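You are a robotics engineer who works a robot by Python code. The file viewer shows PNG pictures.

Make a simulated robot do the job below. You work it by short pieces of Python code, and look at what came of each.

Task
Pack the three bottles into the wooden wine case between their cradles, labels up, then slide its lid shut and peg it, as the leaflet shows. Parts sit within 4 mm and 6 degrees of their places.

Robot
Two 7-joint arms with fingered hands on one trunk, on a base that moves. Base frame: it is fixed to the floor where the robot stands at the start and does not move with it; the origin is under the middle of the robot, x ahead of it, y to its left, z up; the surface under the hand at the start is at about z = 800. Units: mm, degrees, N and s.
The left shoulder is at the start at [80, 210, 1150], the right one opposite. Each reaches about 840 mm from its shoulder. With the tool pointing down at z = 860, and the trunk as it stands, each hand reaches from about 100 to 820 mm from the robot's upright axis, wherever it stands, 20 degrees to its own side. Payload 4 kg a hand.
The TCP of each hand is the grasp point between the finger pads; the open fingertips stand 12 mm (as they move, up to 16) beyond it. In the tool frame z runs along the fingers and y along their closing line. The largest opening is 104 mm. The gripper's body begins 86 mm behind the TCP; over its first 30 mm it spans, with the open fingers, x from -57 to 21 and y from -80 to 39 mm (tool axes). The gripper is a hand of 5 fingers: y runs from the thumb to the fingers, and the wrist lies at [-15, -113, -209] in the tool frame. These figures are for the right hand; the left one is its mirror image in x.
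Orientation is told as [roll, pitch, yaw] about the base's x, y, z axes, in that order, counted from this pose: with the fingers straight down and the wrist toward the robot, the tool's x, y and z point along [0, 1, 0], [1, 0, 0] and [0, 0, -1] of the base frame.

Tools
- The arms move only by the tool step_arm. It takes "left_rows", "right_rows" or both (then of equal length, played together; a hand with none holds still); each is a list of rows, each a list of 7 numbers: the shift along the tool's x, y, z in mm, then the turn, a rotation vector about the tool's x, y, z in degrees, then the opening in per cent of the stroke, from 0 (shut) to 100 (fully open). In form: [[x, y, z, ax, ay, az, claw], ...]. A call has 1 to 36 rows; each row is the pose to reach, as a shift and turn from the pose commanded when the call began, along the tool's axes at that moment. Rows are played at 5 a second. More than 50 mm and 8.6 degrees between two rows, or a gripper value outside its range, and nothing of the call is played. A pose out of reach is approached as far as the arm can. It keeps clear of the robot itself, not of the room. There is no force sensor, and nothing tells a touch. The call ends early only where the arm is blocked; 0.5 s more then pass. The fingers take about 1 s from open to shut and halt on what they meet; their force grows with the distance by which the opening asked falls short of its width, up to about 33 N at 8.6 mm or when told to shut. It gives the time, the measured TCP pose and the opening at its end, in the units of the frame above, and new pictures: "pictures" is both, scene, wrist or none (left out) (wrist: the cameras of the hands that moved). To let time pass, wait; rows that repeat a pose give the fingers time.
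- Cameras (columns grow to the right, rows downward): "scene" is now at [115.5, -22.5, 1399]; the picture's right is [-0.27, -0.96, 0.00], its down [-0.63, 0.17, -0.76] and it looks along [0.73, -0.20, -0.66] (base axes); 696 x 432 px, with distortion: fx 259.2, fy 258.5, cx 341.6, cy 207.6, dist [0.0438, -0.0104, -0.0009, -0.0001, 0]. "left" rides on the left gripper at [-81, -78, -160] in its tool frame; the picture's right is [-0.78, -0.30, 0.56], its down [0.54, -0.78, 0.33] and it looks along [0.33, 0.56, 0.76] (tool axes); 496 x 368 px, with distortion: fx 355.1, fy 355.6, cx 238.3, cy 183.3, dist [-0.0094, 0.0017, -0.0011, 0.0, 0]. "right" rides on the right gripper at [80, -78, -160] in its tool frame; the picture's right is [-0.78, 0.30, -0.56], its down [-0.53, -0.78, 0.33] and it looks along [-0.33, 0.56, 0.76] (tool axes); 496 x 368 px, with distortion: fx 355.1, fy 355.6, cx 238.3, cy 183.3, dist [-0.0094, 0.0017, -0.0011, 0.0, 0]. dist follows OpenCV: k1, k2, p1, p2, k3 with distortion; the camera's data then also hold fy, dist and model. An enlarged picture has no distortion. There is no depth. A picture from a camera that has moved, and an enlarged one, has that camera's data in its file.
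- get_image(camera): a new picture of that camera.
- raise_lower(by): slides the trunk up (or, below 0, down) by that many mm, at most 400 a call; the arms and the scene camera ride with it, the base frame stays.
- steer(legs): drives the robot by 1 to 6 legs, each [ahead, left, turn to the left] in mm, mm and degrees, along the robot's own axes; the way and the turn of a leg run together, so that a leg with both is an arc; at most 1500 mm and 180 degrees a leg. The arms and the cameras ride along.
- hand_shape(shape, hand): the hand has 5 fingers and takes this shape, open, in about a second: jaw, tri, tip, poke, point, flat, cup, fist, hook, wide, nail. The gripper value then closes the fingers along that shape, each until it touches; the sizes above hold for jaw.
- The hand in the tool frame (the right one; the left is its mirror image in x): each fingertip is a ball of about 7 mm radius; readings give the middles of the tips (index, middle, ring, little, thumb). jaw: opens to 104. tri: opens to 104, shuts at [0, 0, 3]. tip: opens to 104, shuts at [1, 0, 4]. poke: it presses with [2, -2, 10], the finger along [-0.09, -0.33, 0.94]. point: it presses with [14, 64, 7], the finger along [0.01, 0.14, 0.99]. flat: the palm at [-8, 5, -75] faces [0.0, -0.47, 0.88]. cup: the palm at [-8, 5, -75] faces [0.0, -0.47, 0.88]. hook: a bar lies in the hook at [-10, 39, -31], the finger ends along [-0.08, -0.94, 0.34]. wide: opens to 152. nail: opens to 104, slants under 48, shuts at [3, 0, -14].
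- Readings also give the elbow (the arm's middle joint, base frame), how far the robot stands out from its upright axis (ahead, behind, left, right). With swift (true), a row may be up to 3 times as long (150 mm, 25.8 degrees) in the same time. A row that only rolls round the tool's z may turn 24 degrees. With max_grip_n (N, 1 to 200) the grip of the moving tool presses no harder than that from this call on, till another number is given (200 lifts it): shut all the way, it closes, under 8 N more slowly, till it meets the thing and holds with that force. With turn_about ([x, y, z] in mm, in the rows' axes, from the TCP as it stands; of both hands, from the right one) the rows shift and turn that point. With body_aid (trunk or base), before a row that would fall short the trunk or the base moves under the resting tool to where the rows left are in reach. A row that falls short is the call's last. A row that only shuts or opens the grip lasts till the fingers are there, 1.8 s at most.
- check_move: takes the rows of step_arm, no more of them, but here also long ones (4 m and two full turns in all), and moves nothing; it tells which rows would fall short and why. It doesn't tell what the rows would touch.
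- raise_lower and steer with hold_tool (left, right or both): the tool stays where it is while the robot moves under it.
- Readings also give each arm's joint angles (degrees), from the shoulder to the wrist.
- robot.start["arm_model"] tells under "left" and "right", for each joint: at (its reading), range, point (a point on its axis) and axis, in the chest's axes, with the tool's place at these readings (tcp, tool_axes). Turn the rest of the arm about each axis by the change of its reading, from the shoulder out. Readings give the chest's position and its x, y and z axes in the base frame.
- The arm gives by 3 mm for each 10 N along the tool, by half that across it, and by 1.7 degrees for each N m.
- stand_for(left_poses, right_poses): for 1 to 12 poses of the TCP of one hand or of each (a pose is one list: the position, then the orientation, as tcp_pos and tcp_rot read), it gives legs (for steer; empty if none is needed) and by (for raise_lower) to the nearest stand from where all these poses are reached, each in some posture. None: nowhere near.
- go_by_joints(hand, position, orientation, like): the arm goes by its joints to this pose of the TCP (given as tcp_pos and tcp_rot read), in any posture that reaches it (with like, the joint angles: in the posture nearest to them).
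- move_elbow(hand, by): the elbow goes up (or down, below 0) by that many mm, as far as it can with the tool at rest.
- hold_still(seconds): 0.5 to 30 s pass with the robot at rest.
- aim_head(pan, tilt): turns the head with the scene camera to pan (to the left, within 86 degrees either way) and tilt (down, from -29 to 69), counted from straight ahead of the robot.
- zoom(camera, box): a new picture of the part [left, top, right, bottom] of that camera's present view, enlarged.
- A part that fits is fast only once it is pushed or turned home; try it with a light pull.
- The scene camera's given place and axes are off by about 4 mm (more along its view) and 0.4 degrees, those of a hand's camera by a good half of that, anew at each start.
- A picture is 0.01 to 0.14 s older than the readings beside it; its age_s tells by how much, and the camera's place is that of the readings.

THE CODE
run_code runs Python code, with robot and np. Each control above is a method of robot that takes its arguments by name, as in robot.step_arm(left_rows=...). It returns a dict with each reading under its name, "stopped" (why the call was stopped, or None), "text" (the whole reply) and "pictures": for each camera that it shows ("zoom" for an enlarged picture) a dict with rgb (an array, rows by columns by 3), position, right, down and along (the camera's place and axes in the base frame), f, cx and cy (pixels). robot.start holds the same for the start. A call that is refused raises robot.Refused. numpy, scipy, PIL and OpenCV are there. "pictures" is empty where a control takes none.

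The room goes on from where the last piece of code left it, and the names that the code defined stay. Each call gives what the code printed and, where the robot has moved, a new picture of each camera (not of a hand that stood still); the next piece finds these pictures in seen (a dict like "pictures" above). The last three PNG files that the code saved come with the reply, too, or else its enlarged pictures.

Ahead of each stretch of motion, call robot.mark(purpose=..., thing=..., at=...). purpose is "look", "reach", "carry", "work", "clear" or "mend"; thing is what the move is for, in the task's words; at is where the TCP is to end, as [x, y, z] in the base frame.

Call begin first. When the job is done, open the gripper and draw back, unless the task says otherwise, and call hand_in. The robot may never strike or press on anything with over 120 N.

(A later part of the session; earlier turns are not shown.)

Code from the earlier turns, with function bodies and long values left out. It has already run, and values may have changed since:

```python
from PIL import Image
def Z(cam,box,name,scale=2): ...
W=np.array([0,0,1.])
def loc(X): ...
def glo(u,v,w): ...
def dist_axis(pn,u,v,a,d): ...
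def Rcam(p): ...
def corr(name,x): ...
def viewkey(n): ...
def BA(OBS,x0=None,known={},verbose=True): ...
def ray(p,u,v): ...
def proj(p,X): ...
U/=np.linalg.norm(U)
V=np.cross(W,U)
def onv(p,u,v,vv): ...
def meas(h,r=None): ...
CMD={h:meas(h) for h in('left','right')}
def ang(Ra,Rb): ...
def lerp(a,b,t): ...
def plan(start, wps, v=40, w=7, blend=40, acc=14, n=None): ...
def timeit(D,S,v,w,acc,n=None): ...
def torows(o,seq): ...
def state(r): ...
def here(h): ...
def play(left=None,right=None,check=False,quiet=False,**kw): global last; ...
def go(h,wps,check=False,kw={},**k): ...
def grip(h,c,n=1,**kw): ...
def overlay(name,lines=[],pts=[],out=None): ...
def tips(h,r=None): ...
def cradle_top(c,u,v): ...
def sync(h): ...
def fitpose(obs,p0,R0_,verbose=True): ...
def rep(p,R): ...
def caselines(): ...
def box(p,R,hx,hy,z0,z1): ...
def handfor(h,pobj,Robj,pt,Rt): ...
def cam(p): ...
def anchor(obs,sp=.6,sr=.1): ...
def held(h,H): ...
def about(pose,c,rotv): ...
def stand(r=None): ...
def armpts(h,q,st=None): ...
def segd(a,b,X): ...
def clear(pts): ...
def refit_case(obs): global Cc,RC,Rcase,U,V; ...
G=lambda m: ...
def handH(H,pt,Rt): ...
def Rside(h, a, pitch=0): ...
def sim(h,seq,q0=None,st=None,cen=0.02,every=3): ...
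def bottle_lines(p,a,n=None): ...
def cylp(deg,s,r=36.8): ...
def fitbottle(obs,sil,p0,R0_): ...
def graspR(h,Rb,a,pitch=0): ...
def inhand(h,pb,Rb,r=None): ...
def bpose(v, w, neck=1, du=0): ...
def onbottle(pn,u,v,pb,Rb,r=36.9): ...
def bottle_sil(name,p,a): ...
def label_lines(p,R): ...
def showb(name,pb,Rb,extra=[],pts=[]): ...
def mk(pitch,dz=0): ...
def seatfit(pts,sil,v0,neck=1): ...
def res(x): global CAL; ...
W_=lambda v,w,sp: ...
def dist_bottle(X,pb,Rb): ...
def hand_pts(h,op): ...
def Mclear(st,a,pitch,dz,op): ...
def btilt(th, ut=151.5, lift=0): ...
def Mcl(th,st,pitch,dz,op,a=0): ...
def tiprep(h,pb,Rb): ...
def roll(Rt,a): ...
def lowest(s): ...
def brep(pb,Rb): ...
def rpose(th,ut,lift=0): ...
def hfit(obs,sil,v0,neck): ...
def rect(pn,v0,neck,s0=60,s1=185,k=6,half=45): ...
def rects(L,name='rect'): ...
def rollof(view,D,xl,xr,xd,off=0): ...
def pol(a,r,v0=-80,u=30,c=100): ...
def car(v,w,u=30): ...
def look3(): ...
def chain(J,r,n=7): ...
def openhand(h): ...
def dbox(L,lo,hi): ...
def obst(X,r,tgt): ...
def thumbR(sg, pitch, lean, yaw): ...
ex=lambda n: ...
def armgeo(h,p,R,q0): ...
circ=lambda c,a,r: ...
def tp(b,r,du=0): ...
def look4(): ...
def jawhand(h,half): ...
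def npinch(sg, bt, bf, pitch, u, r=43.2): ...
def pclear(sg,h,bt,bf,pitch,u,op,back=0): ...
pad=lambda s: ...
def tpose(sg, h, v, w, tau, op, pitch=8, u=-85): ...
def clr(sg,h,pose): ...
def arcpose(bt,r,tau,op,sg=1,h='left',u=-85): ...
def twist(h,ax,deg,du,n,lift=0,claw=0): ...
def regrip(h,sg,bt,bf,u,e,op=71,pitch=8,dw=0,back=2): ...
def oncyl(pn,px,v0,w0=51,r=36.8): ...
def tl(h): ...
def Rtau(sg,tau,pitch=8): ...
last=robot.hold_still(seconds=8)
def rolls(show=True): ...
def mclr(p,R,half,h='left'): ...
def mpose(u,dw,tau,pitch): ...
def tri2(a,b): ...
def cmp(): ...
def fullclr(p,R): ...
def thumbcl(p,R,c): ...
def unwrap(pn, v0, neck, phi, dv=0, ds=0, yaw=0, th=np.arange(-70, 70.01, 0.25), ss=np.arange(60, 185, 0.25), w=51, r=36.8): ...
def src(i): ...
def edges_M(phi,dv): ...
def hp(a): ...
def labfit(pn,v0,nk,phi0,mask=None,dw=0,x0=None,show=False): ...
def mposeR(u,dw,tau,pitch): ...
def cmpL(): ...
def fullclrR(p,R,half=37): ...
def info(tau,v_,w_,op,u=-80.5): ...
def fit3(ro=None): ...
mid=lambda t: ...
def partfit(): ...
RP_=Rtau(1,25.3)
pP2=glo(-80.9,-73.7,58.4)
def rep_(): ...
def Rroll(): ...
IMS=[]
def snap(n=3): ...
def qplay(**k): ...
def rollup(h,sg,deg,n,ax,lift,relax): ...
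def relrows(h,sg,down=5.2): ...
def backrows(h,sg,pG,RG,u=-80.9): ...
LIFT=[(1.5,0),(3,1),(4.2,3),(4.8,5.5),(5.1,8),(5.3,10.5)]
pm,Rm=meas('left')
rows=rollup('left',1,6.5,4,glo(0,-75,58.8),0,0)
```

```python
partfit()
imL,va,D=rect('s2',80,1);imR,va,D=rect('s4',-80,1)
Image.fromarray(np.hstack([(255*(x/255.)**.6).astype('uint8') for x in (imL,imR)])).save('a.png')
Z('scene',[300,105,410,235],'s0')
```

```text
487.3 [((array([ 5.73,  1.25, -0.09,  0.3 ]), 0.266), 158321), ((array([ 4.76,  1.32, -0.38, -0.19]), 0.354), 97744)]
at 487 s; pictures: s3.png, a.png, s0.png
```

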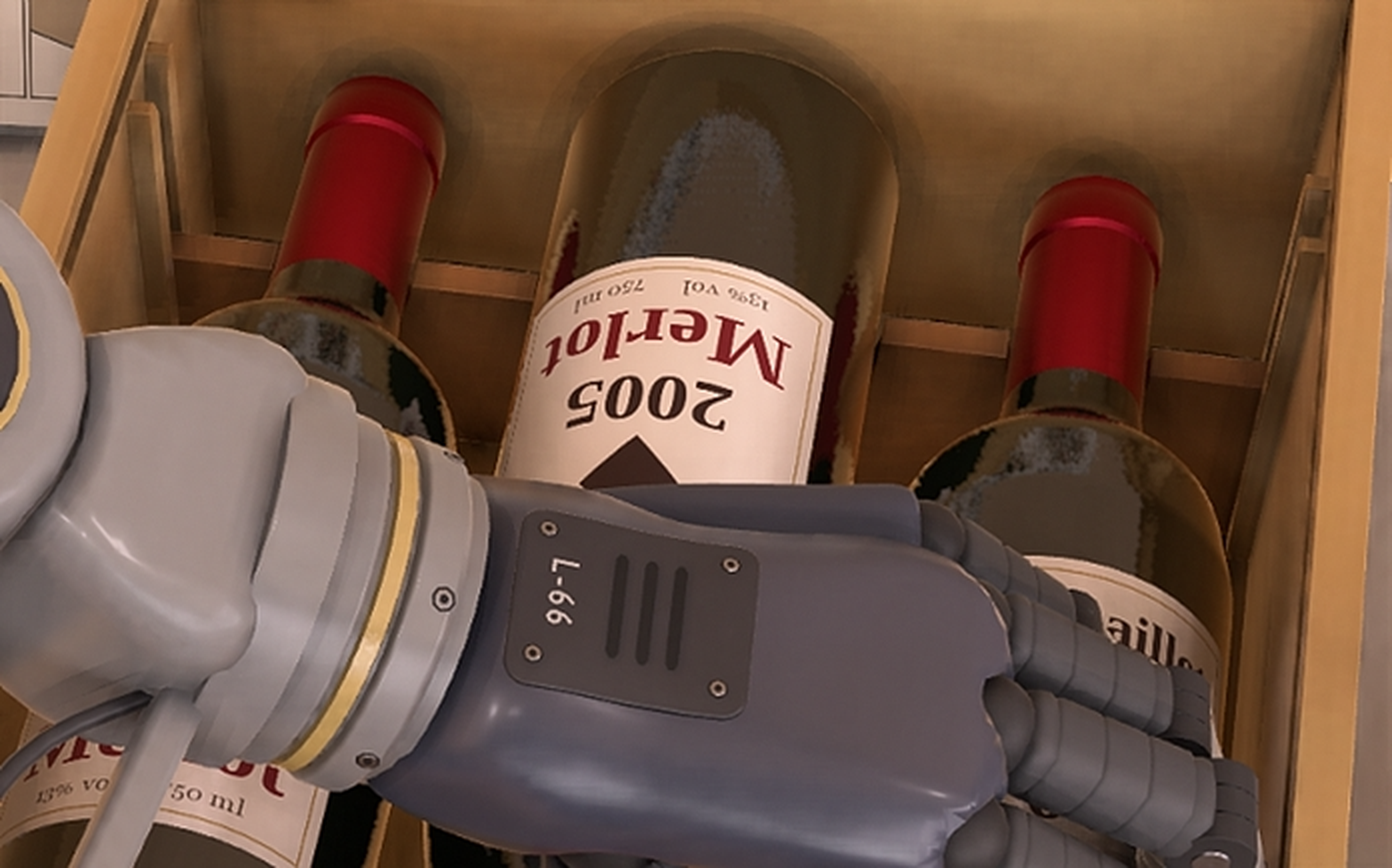

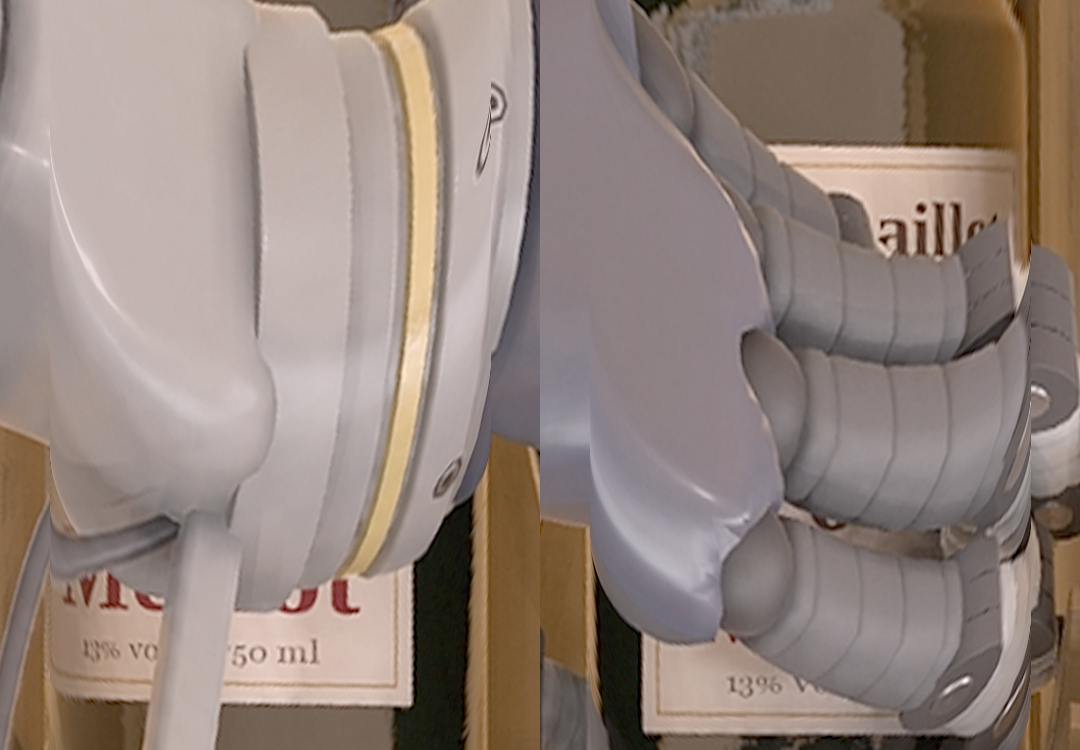

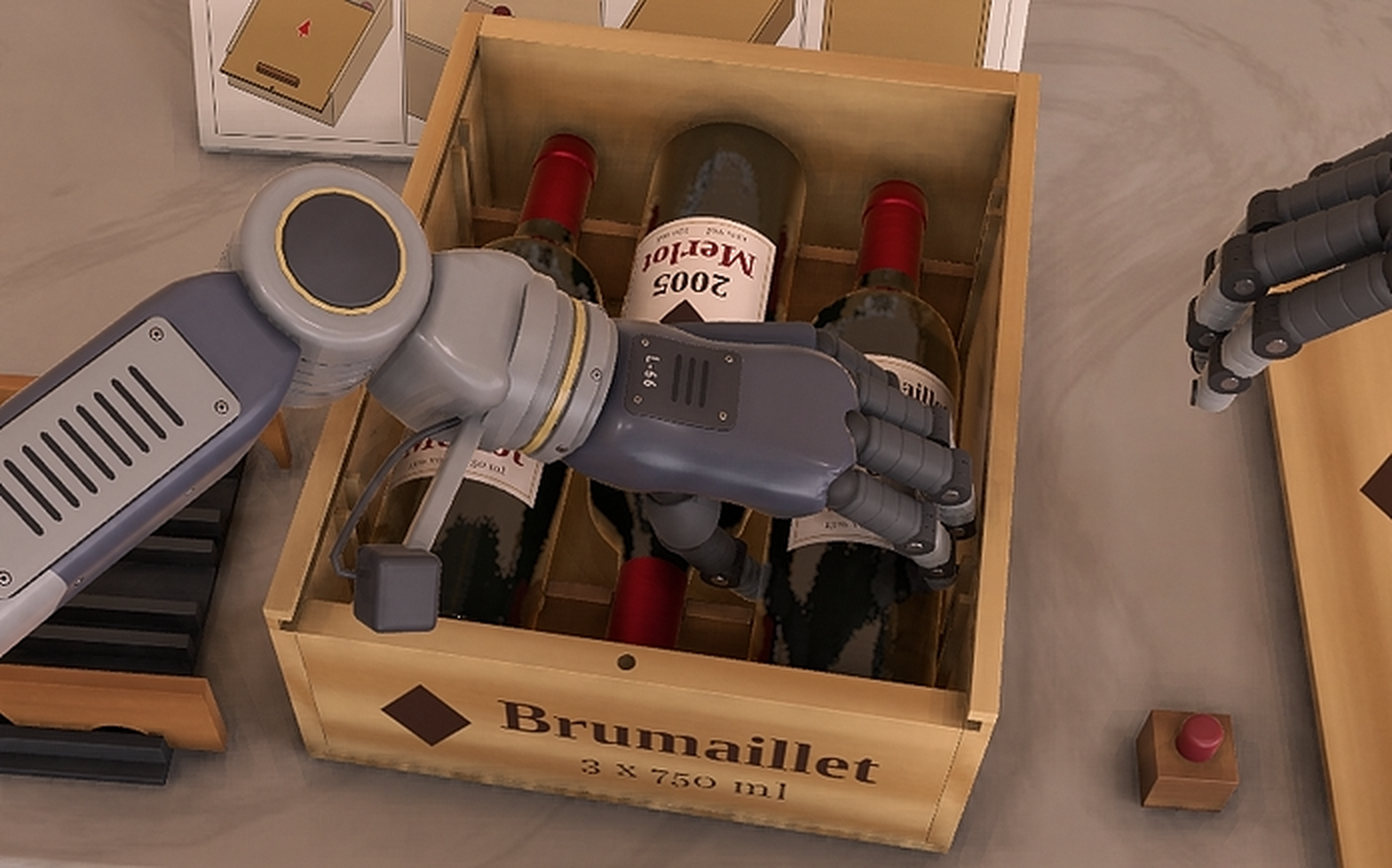

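```python
p0_,R0_=glo(-81.1,-69.8,63.6),Rtau(1,36.5)
for d in (0,-2,-3):
  for du in (0,3,6):
    p,R=about((p0_+U*du,R0_),glo(0,-75,56),-U*d)
    print(d,du,fullclr(p,R), clr(1,'left',(p-W*3+R[:,1]*4,R,72)))
```

```text
0 0 {'M': [0.1, 27.4, 85.5], 'L': 20, 'front': 18, 'side': 3} {'M': -2.1, 'wall': 4.3, 'thumbR': 0.5, 'fingR': 3.0, 'crad': 6, 'other': 19}
0 3 {'M': [-1.1, 26.2, 84.6], 'L': 20, 'front': 17, 'side': 3} {'M': -3.1, 'wall': 4.3, 'thumbR': 0.5, 'fingR': 3.0, 'crad': 9, 'other': 19}
0 6 {'M': [-2.7, 25.1, 83.8], 'L': 20, 'front': 17, 'side': 3} {'M': -4.4, 'wall': 4.3, 'thumbR': 0.5, 'fingR': 3.0, 'crad': 12, 'other': 19}
-2 0 {'M': [1.6, 29.8, 87.5], 'L': 25, 'front': 23, 'side': 11} {'M': -0.7, 'wall': 3.2, 'thumbR': 0.6, 'fingR': 2.8, 'crad': 7, 'other': 25}
-2 3 {'M': [0.3, 28.6, 86.6], 'L': 25, 'front': 23, 'side': 11} {'M': -1.9, 'wall': 3.2, 'thumbR': 0.6, 'fingR': 2.8, 'crad': 9, 'other': 25}
-2 6 {'M': [-1.7, 27.5, 85.8], 'L': 25, 'front': 22, 'side': 11} {'M': -3.5, 'wall': 3.2, 'thumbR': 0.6, 'fingR': 2.8, 'crad': 12, 'other': 25}
-3 0 {'M': [2.2, 31.0, 88.5], 'L': 27, 'front': 26, 'side': 10} {'M': -0.1, 'wall': 2.6, 'thumbR': 0.7, 'fingR': 2.7, 'crad': 7, 'other': 27}
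-3 3 {'M': [0.8, 29.9, 87.6], 'L': 27, 'front': 25, 'side': 10} {'M': -1.4, 'wall': 2.6, 'thumbR': 0.7, 'fingR': 2.7, 'crad': 10, 'other': 27}
-3 6 {'M': [-1.3, 28.8, 86.8], 'L': 27, 'front': 25, 'side': 10} {'M': -3.1, 'wall': 2.6, 'thumbR': 0.7, 'fingR': 2.7, 'crad': 13, 'other': 27}
at 487 s; pictures: none, as the robot has not moved
```

```python
robot.mark(purpose="work",thing="right-hand bottle: roll its label up",at=list(map(float,glo(-76,-70,69))))
rows=[(pP2+V*a+W*b+U*1.5*(i+1)/6,RP_,0) for i,(a,b) in enumerate(LIFT)]
save=CMD['left'];CMD['left']=(rows[-1][0],rows[-1][1])
r2=rollup('left',1,9,6,glo(0,-75,58.8),2.2,2.5);CMD['left']=save
rows+=[(p+U*3.6*(i+1)/6,R,c) for i,(p,R,c) in enumerate(r2)]
qplay(left=rows);rep_();snap()
```

```text
t 490.2 tcp [-74.9 -69.4  68.6] tau 33.8 err [ 0.9  0.  -1.3] tips y [ 40.6  39.9  36.1 -36.8] w 53.8
at 490 s; pictures: scene, left, cmp.png, l0.png, rect1.png
```

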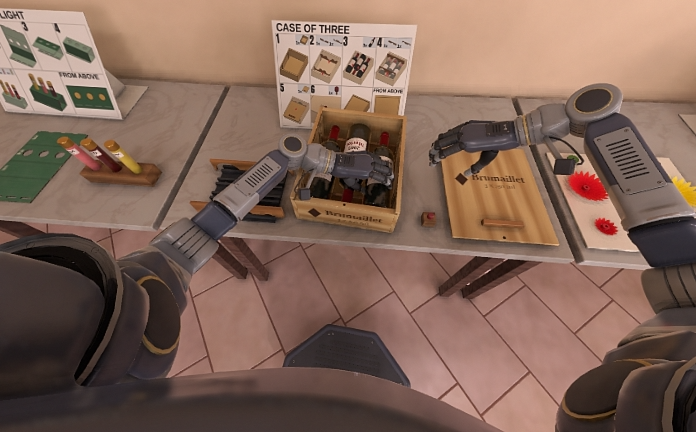

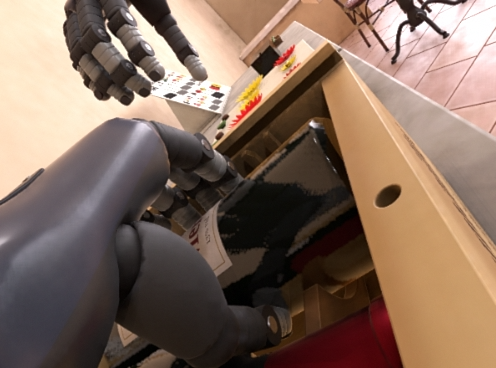

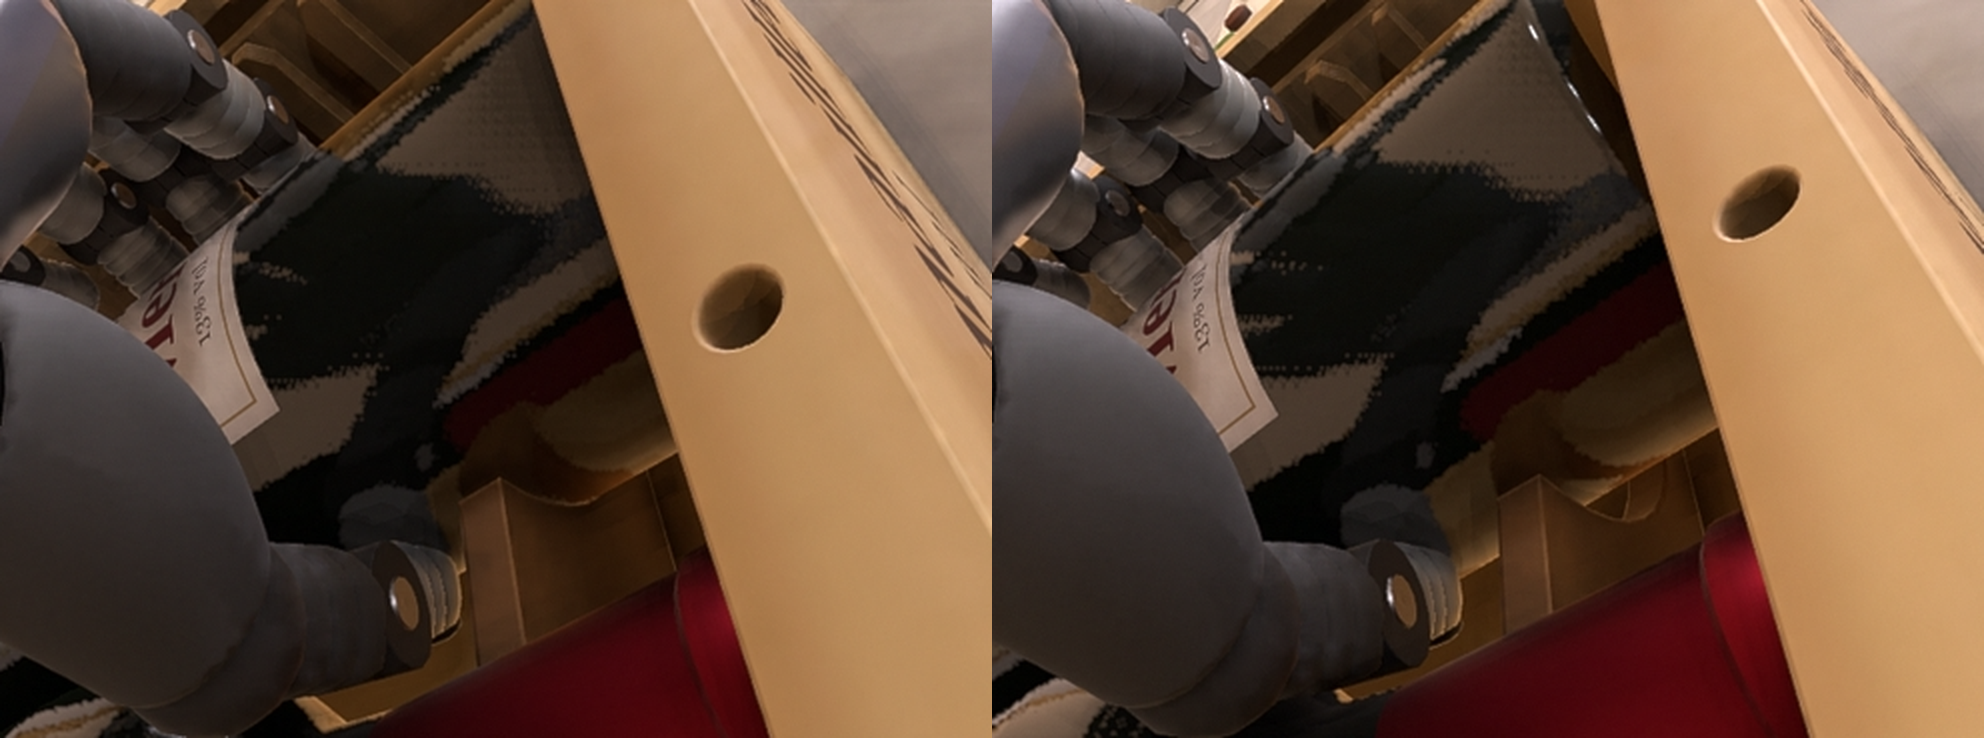

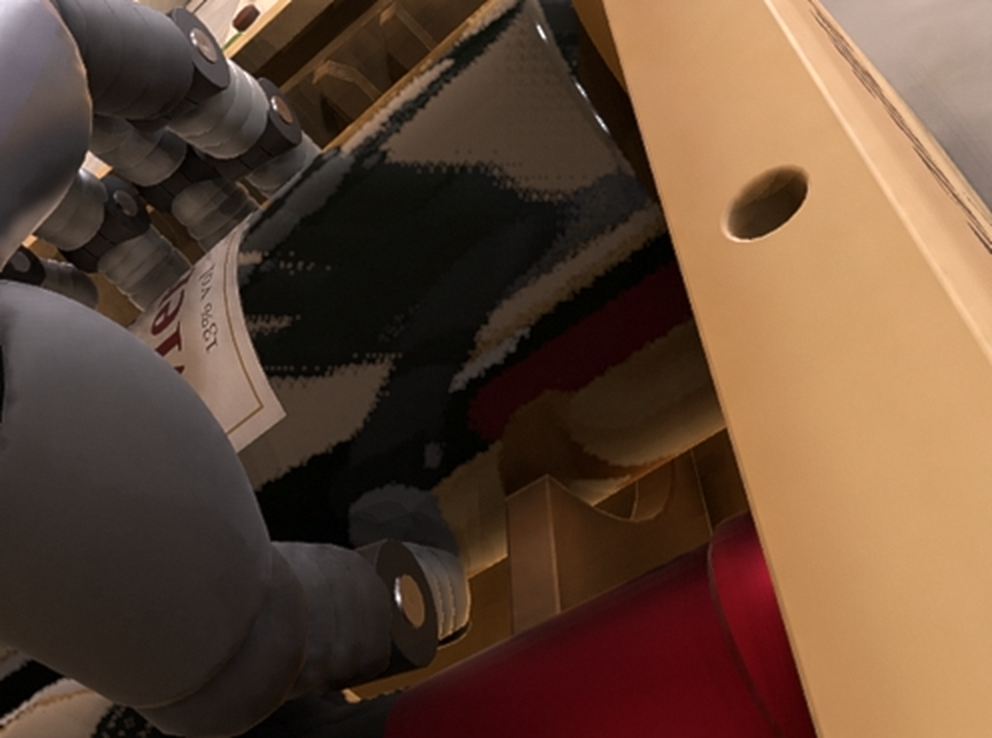

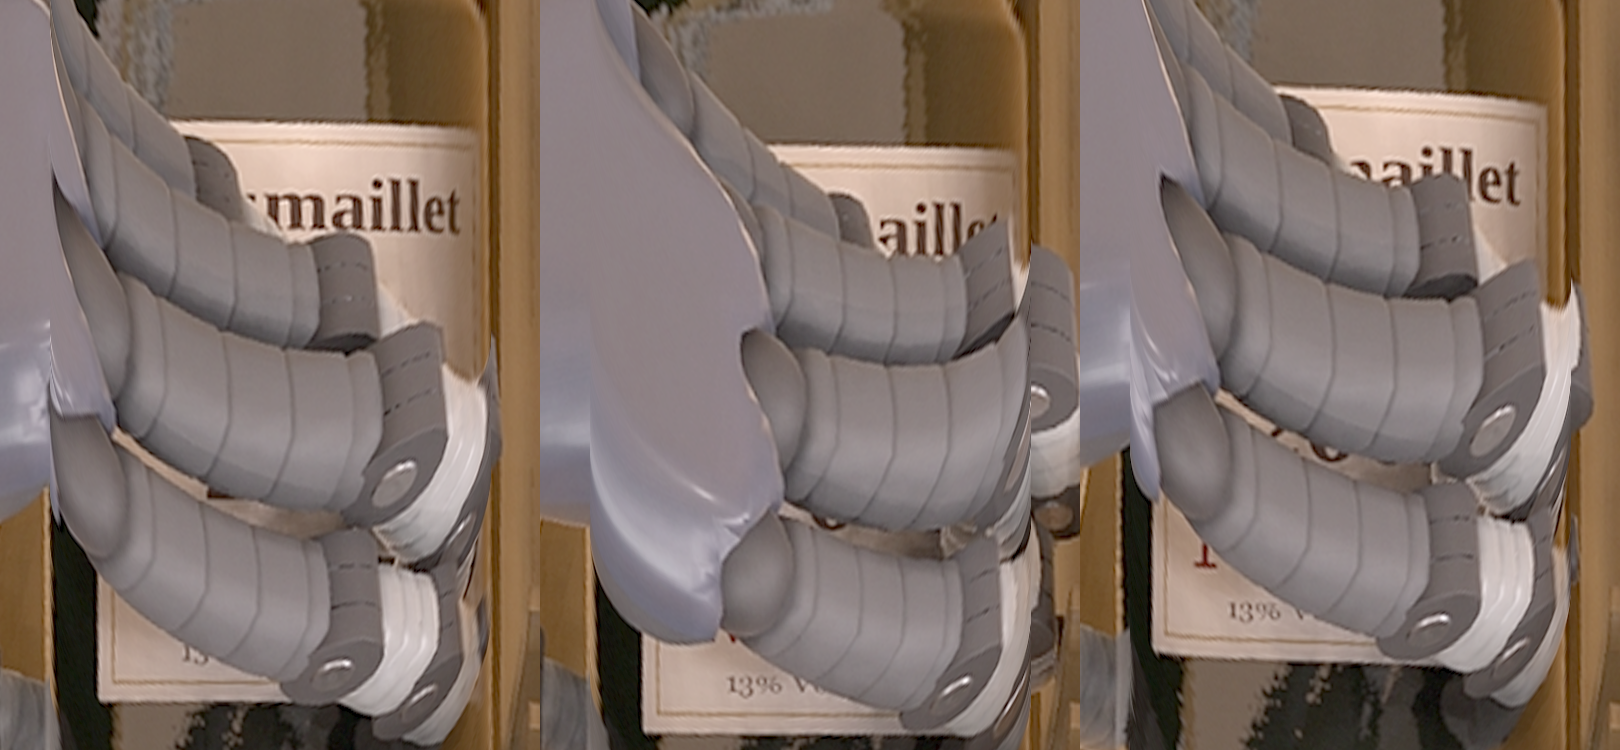

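```python
robot.mark(purpose="carry",thing="right-hand bottle: set back in its cradle",at=list(map(float,glo(-76,-71,61))))
pa,Ra=CMD['left']
qplay(left=[(pa-W*a-V*b-U*c,Ra,0) for a,b,c in((3,.3,.2),(6,1,.5),(8.3,1.8,.7))]);rep_();snap()
```

```text
t 491.2 tcp [-75.2 -69.6  64.1] tau 33.9 err [1.3 1.6 2.5] tips y [ 37.8  37.2  36.1 -36.4] w 49.7
at 491 s; pictures: scene, left, cmp.png, l0.png, rect1.png
```

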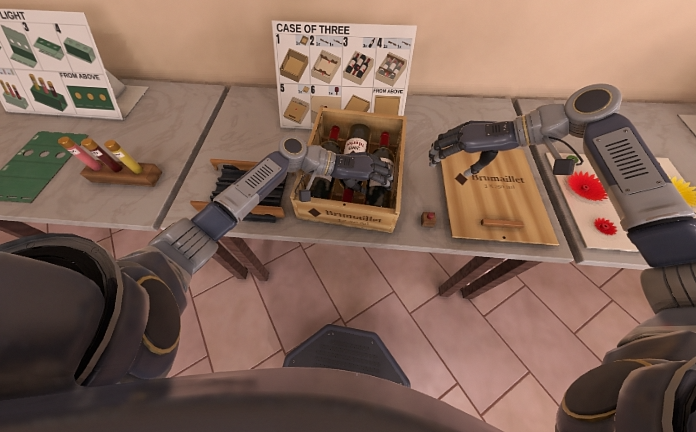

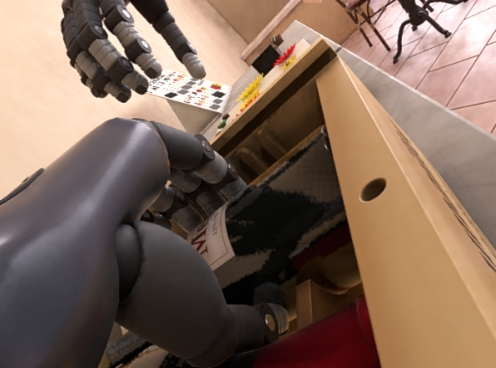

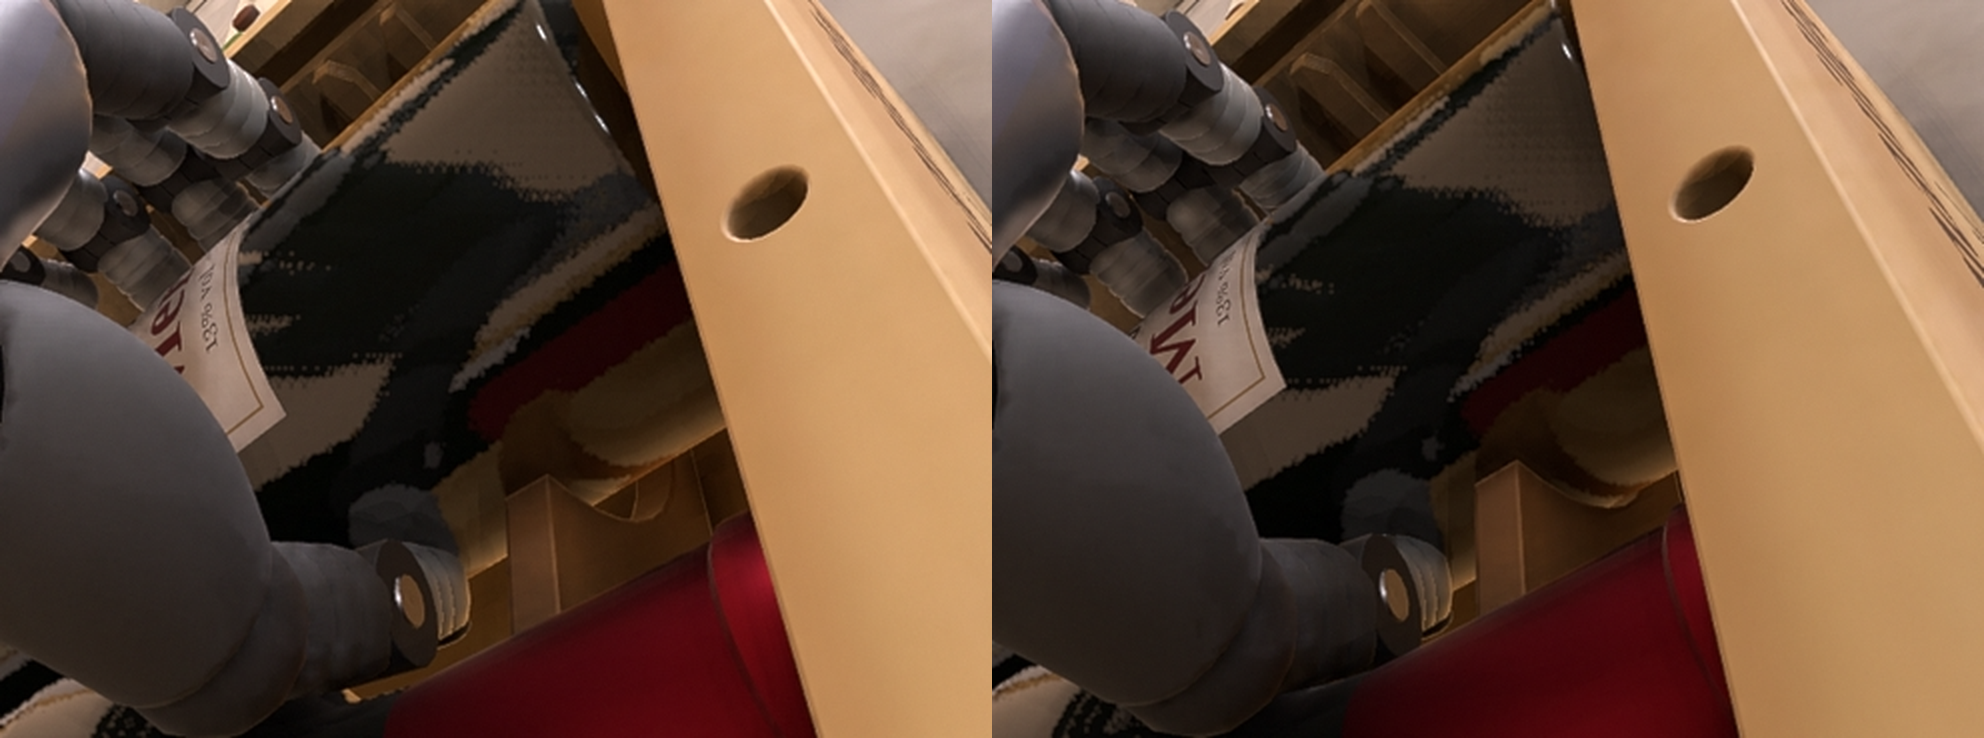

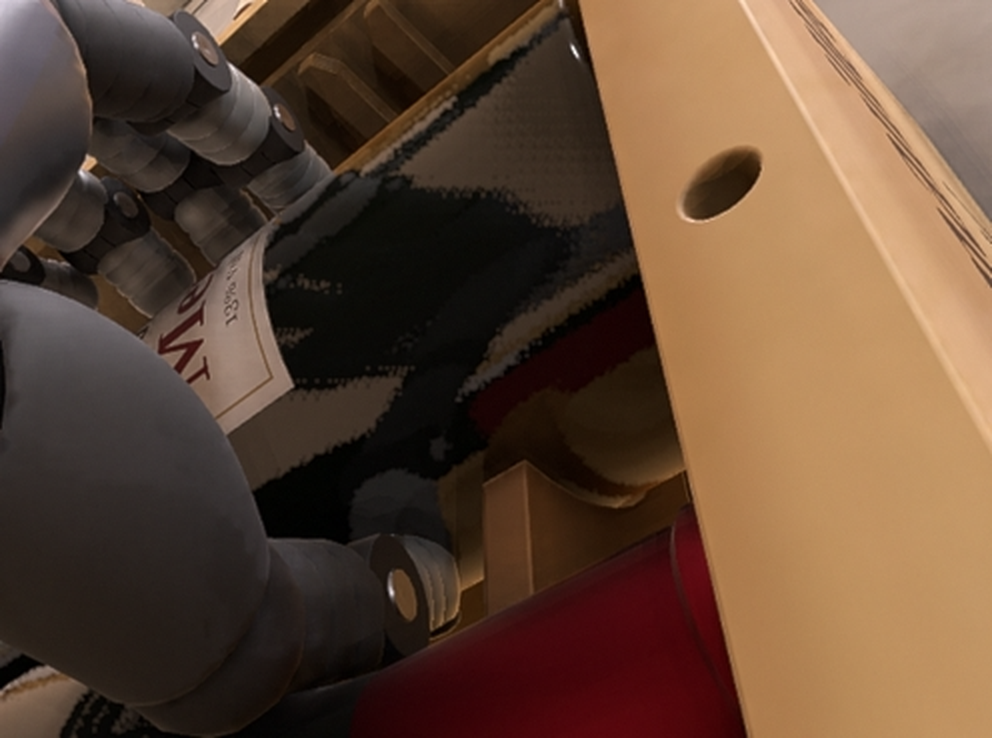

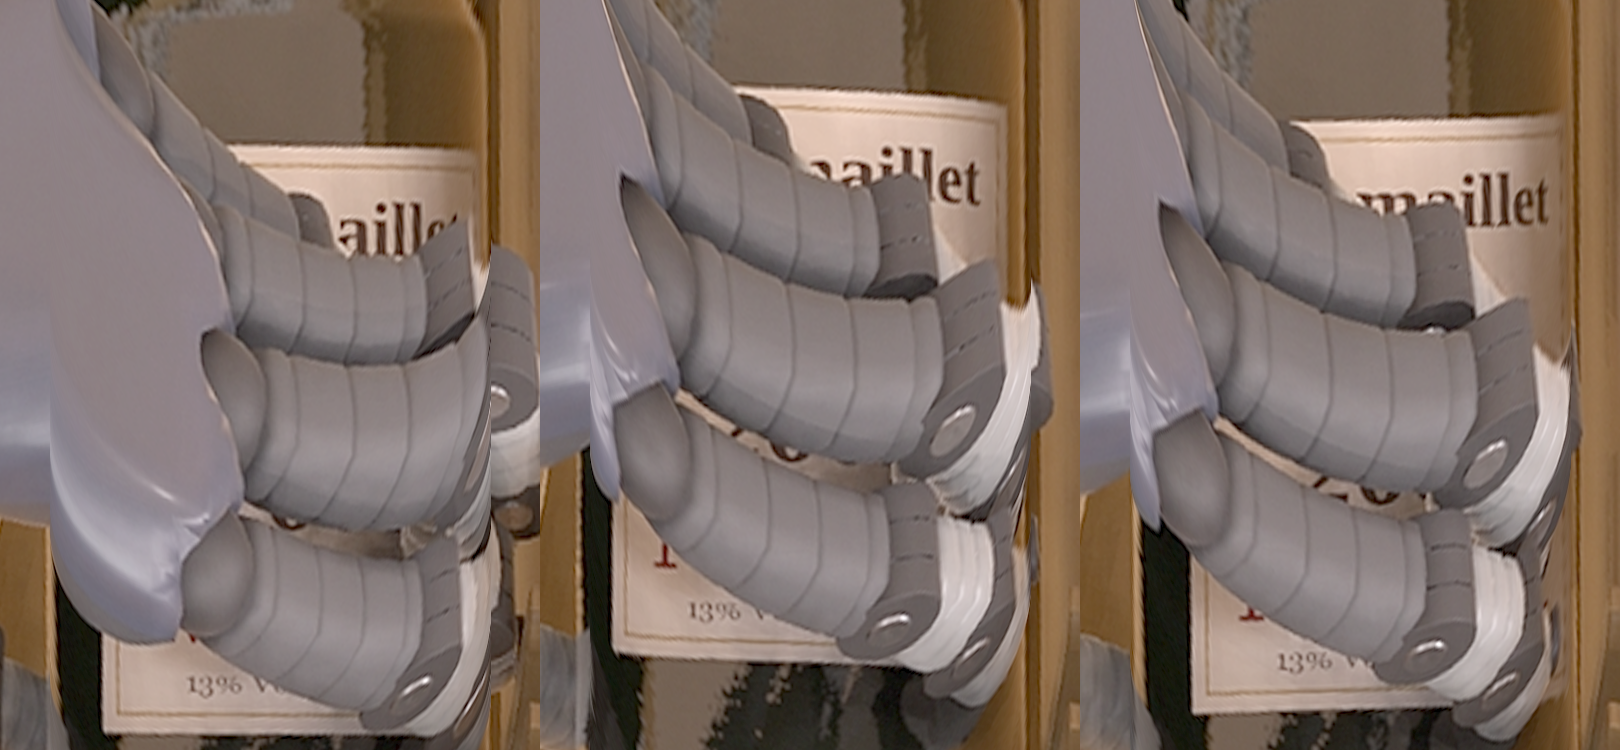

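```python
robot.mark(purpose="mend",thing="right-hand bottle: roll its label up",at=list(map(float,pP2)))
pa,Ra=CMD['left'];y=Ra[:,1]
qplay(left=[(pa+y*1.5+W*1,Ra,66),(pa+y*3.5-U*2+W*1,Ra,72)]+backrows('left',1,pP2,RP_)[1:]+[(pP2,RP_,0)]*4);rep_();snap()
```

```text
t 494.0 tcp [-78.7 -72.   59. ] tau 25.8 err [2.2 1.7 0.6] tips y [ 42.8  42.2  38.8 -36.4] w 56.6
at 494 s; pictures: scene, left, cmp.png, l0.png, rect1.png
```

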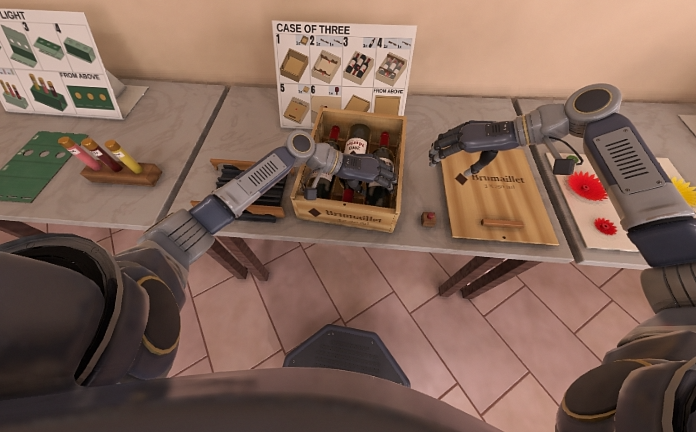

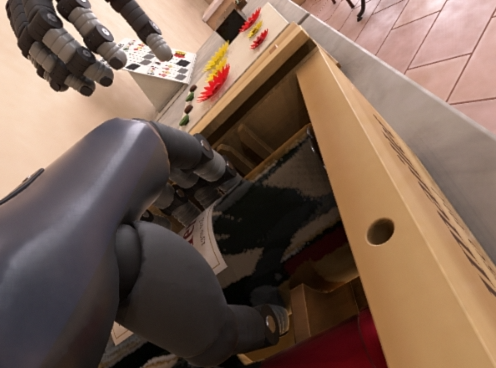

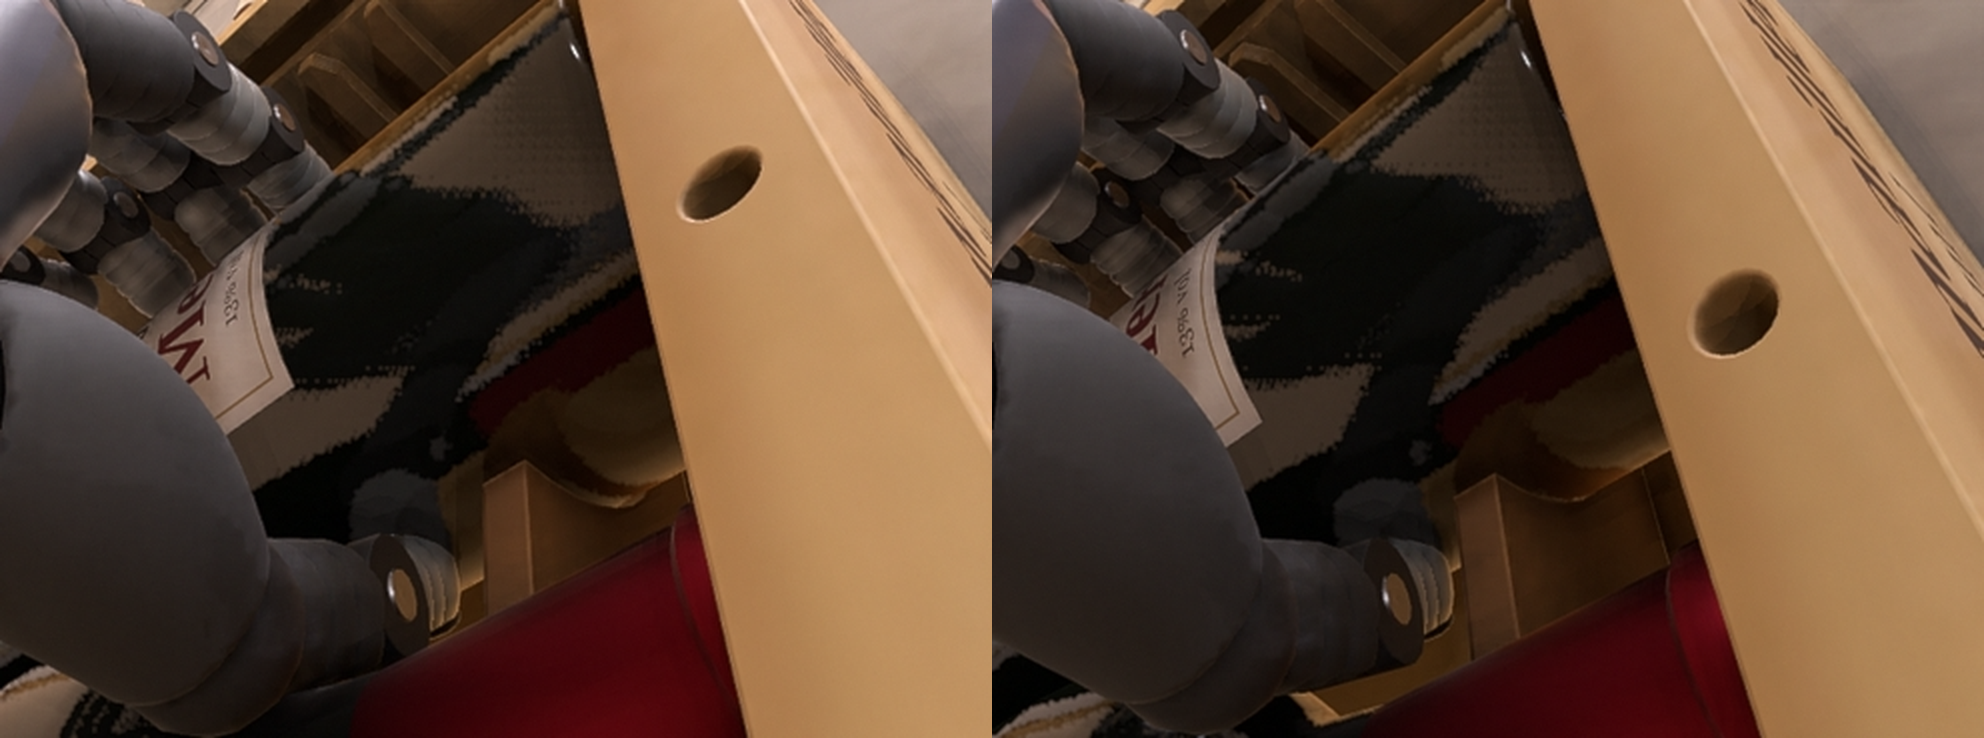

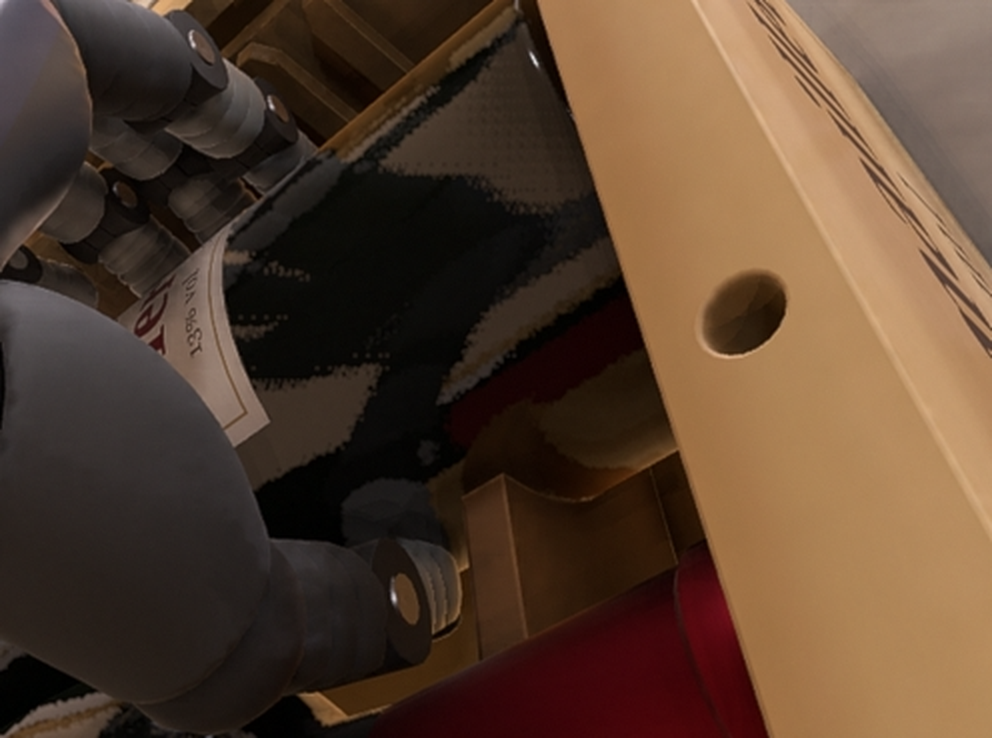

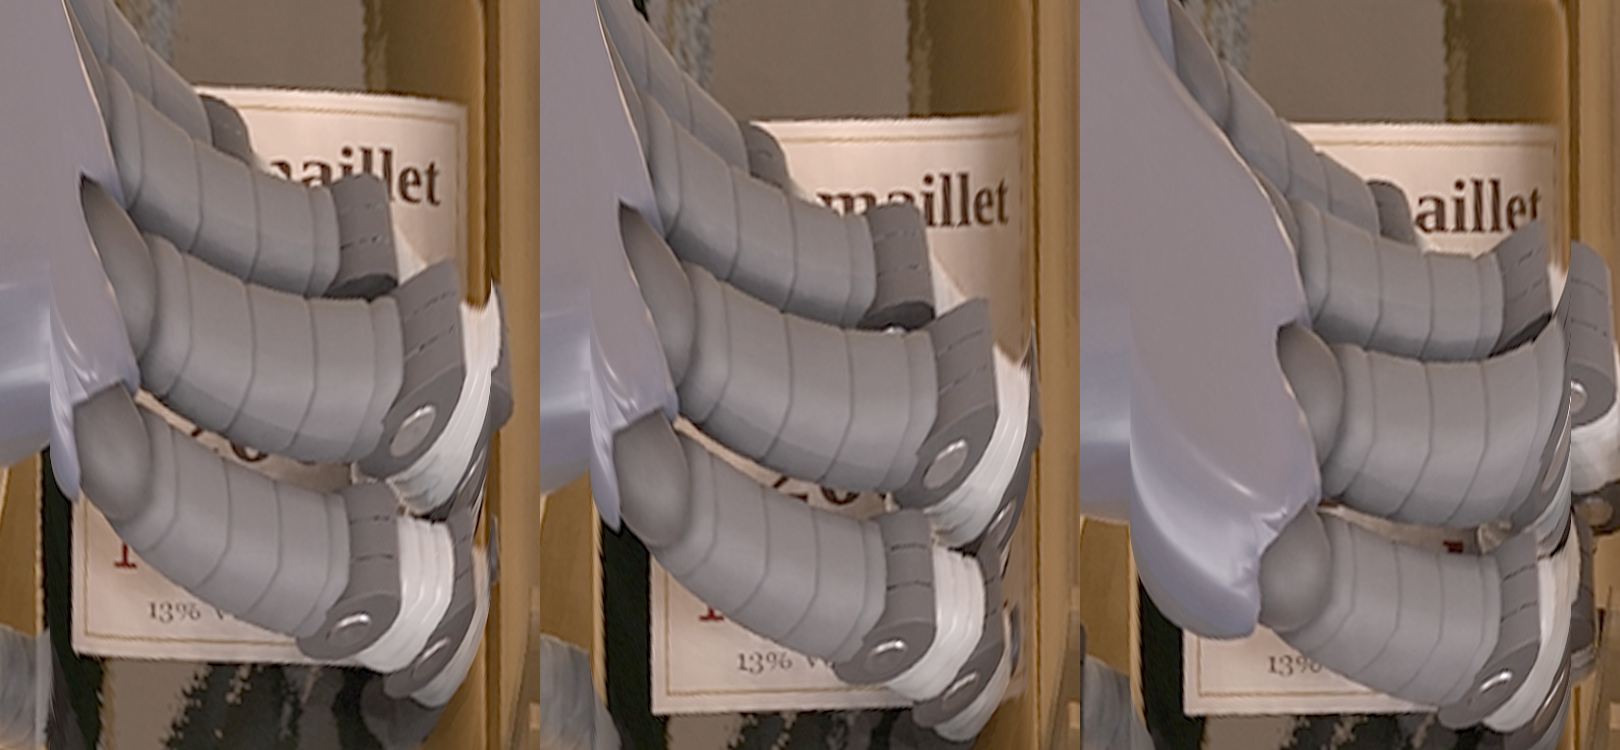

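```python
robot.mark(purpose="work",thing="right-hand bottle: roll its label up",at=list(map(float,glo(-79,-73,66))))
def stage(h,sg,pG,RG,deg,du=1.8,n=6):
    rows=[(pG+sg*V*a+W*b+U*du*(i+1)/6,RG,0) for i,(a,b) in enumerate(LIFT)]
    save=CMD[h];CMD[h]=(rows[-1][0],rows[-1][1])
    rows+=rollup(h,sg,deg,n,glo(0,-75*sg,58.8),2.2*deg/12,2.5*deg/12);CMD[h]=(rows[-1][0],rows[-1][1])
    rows+=[rows[-1]]+relrows(h,sg);CMD[h]=save
    return rows
qplay(left=stage('left',1,pP2,RP_,9.8));rep_();snap()
```

```text
t 497.9 tcp [-78.3 -74.7  66.2] tau 34.9 err [ 0.8 -2.6 -0.3] tips y [ 47.4  45.3  42.6 -43.3] w 76.0
at 498 s; pictures: scene, left, cmp.png, l0.png, rect1.png
```

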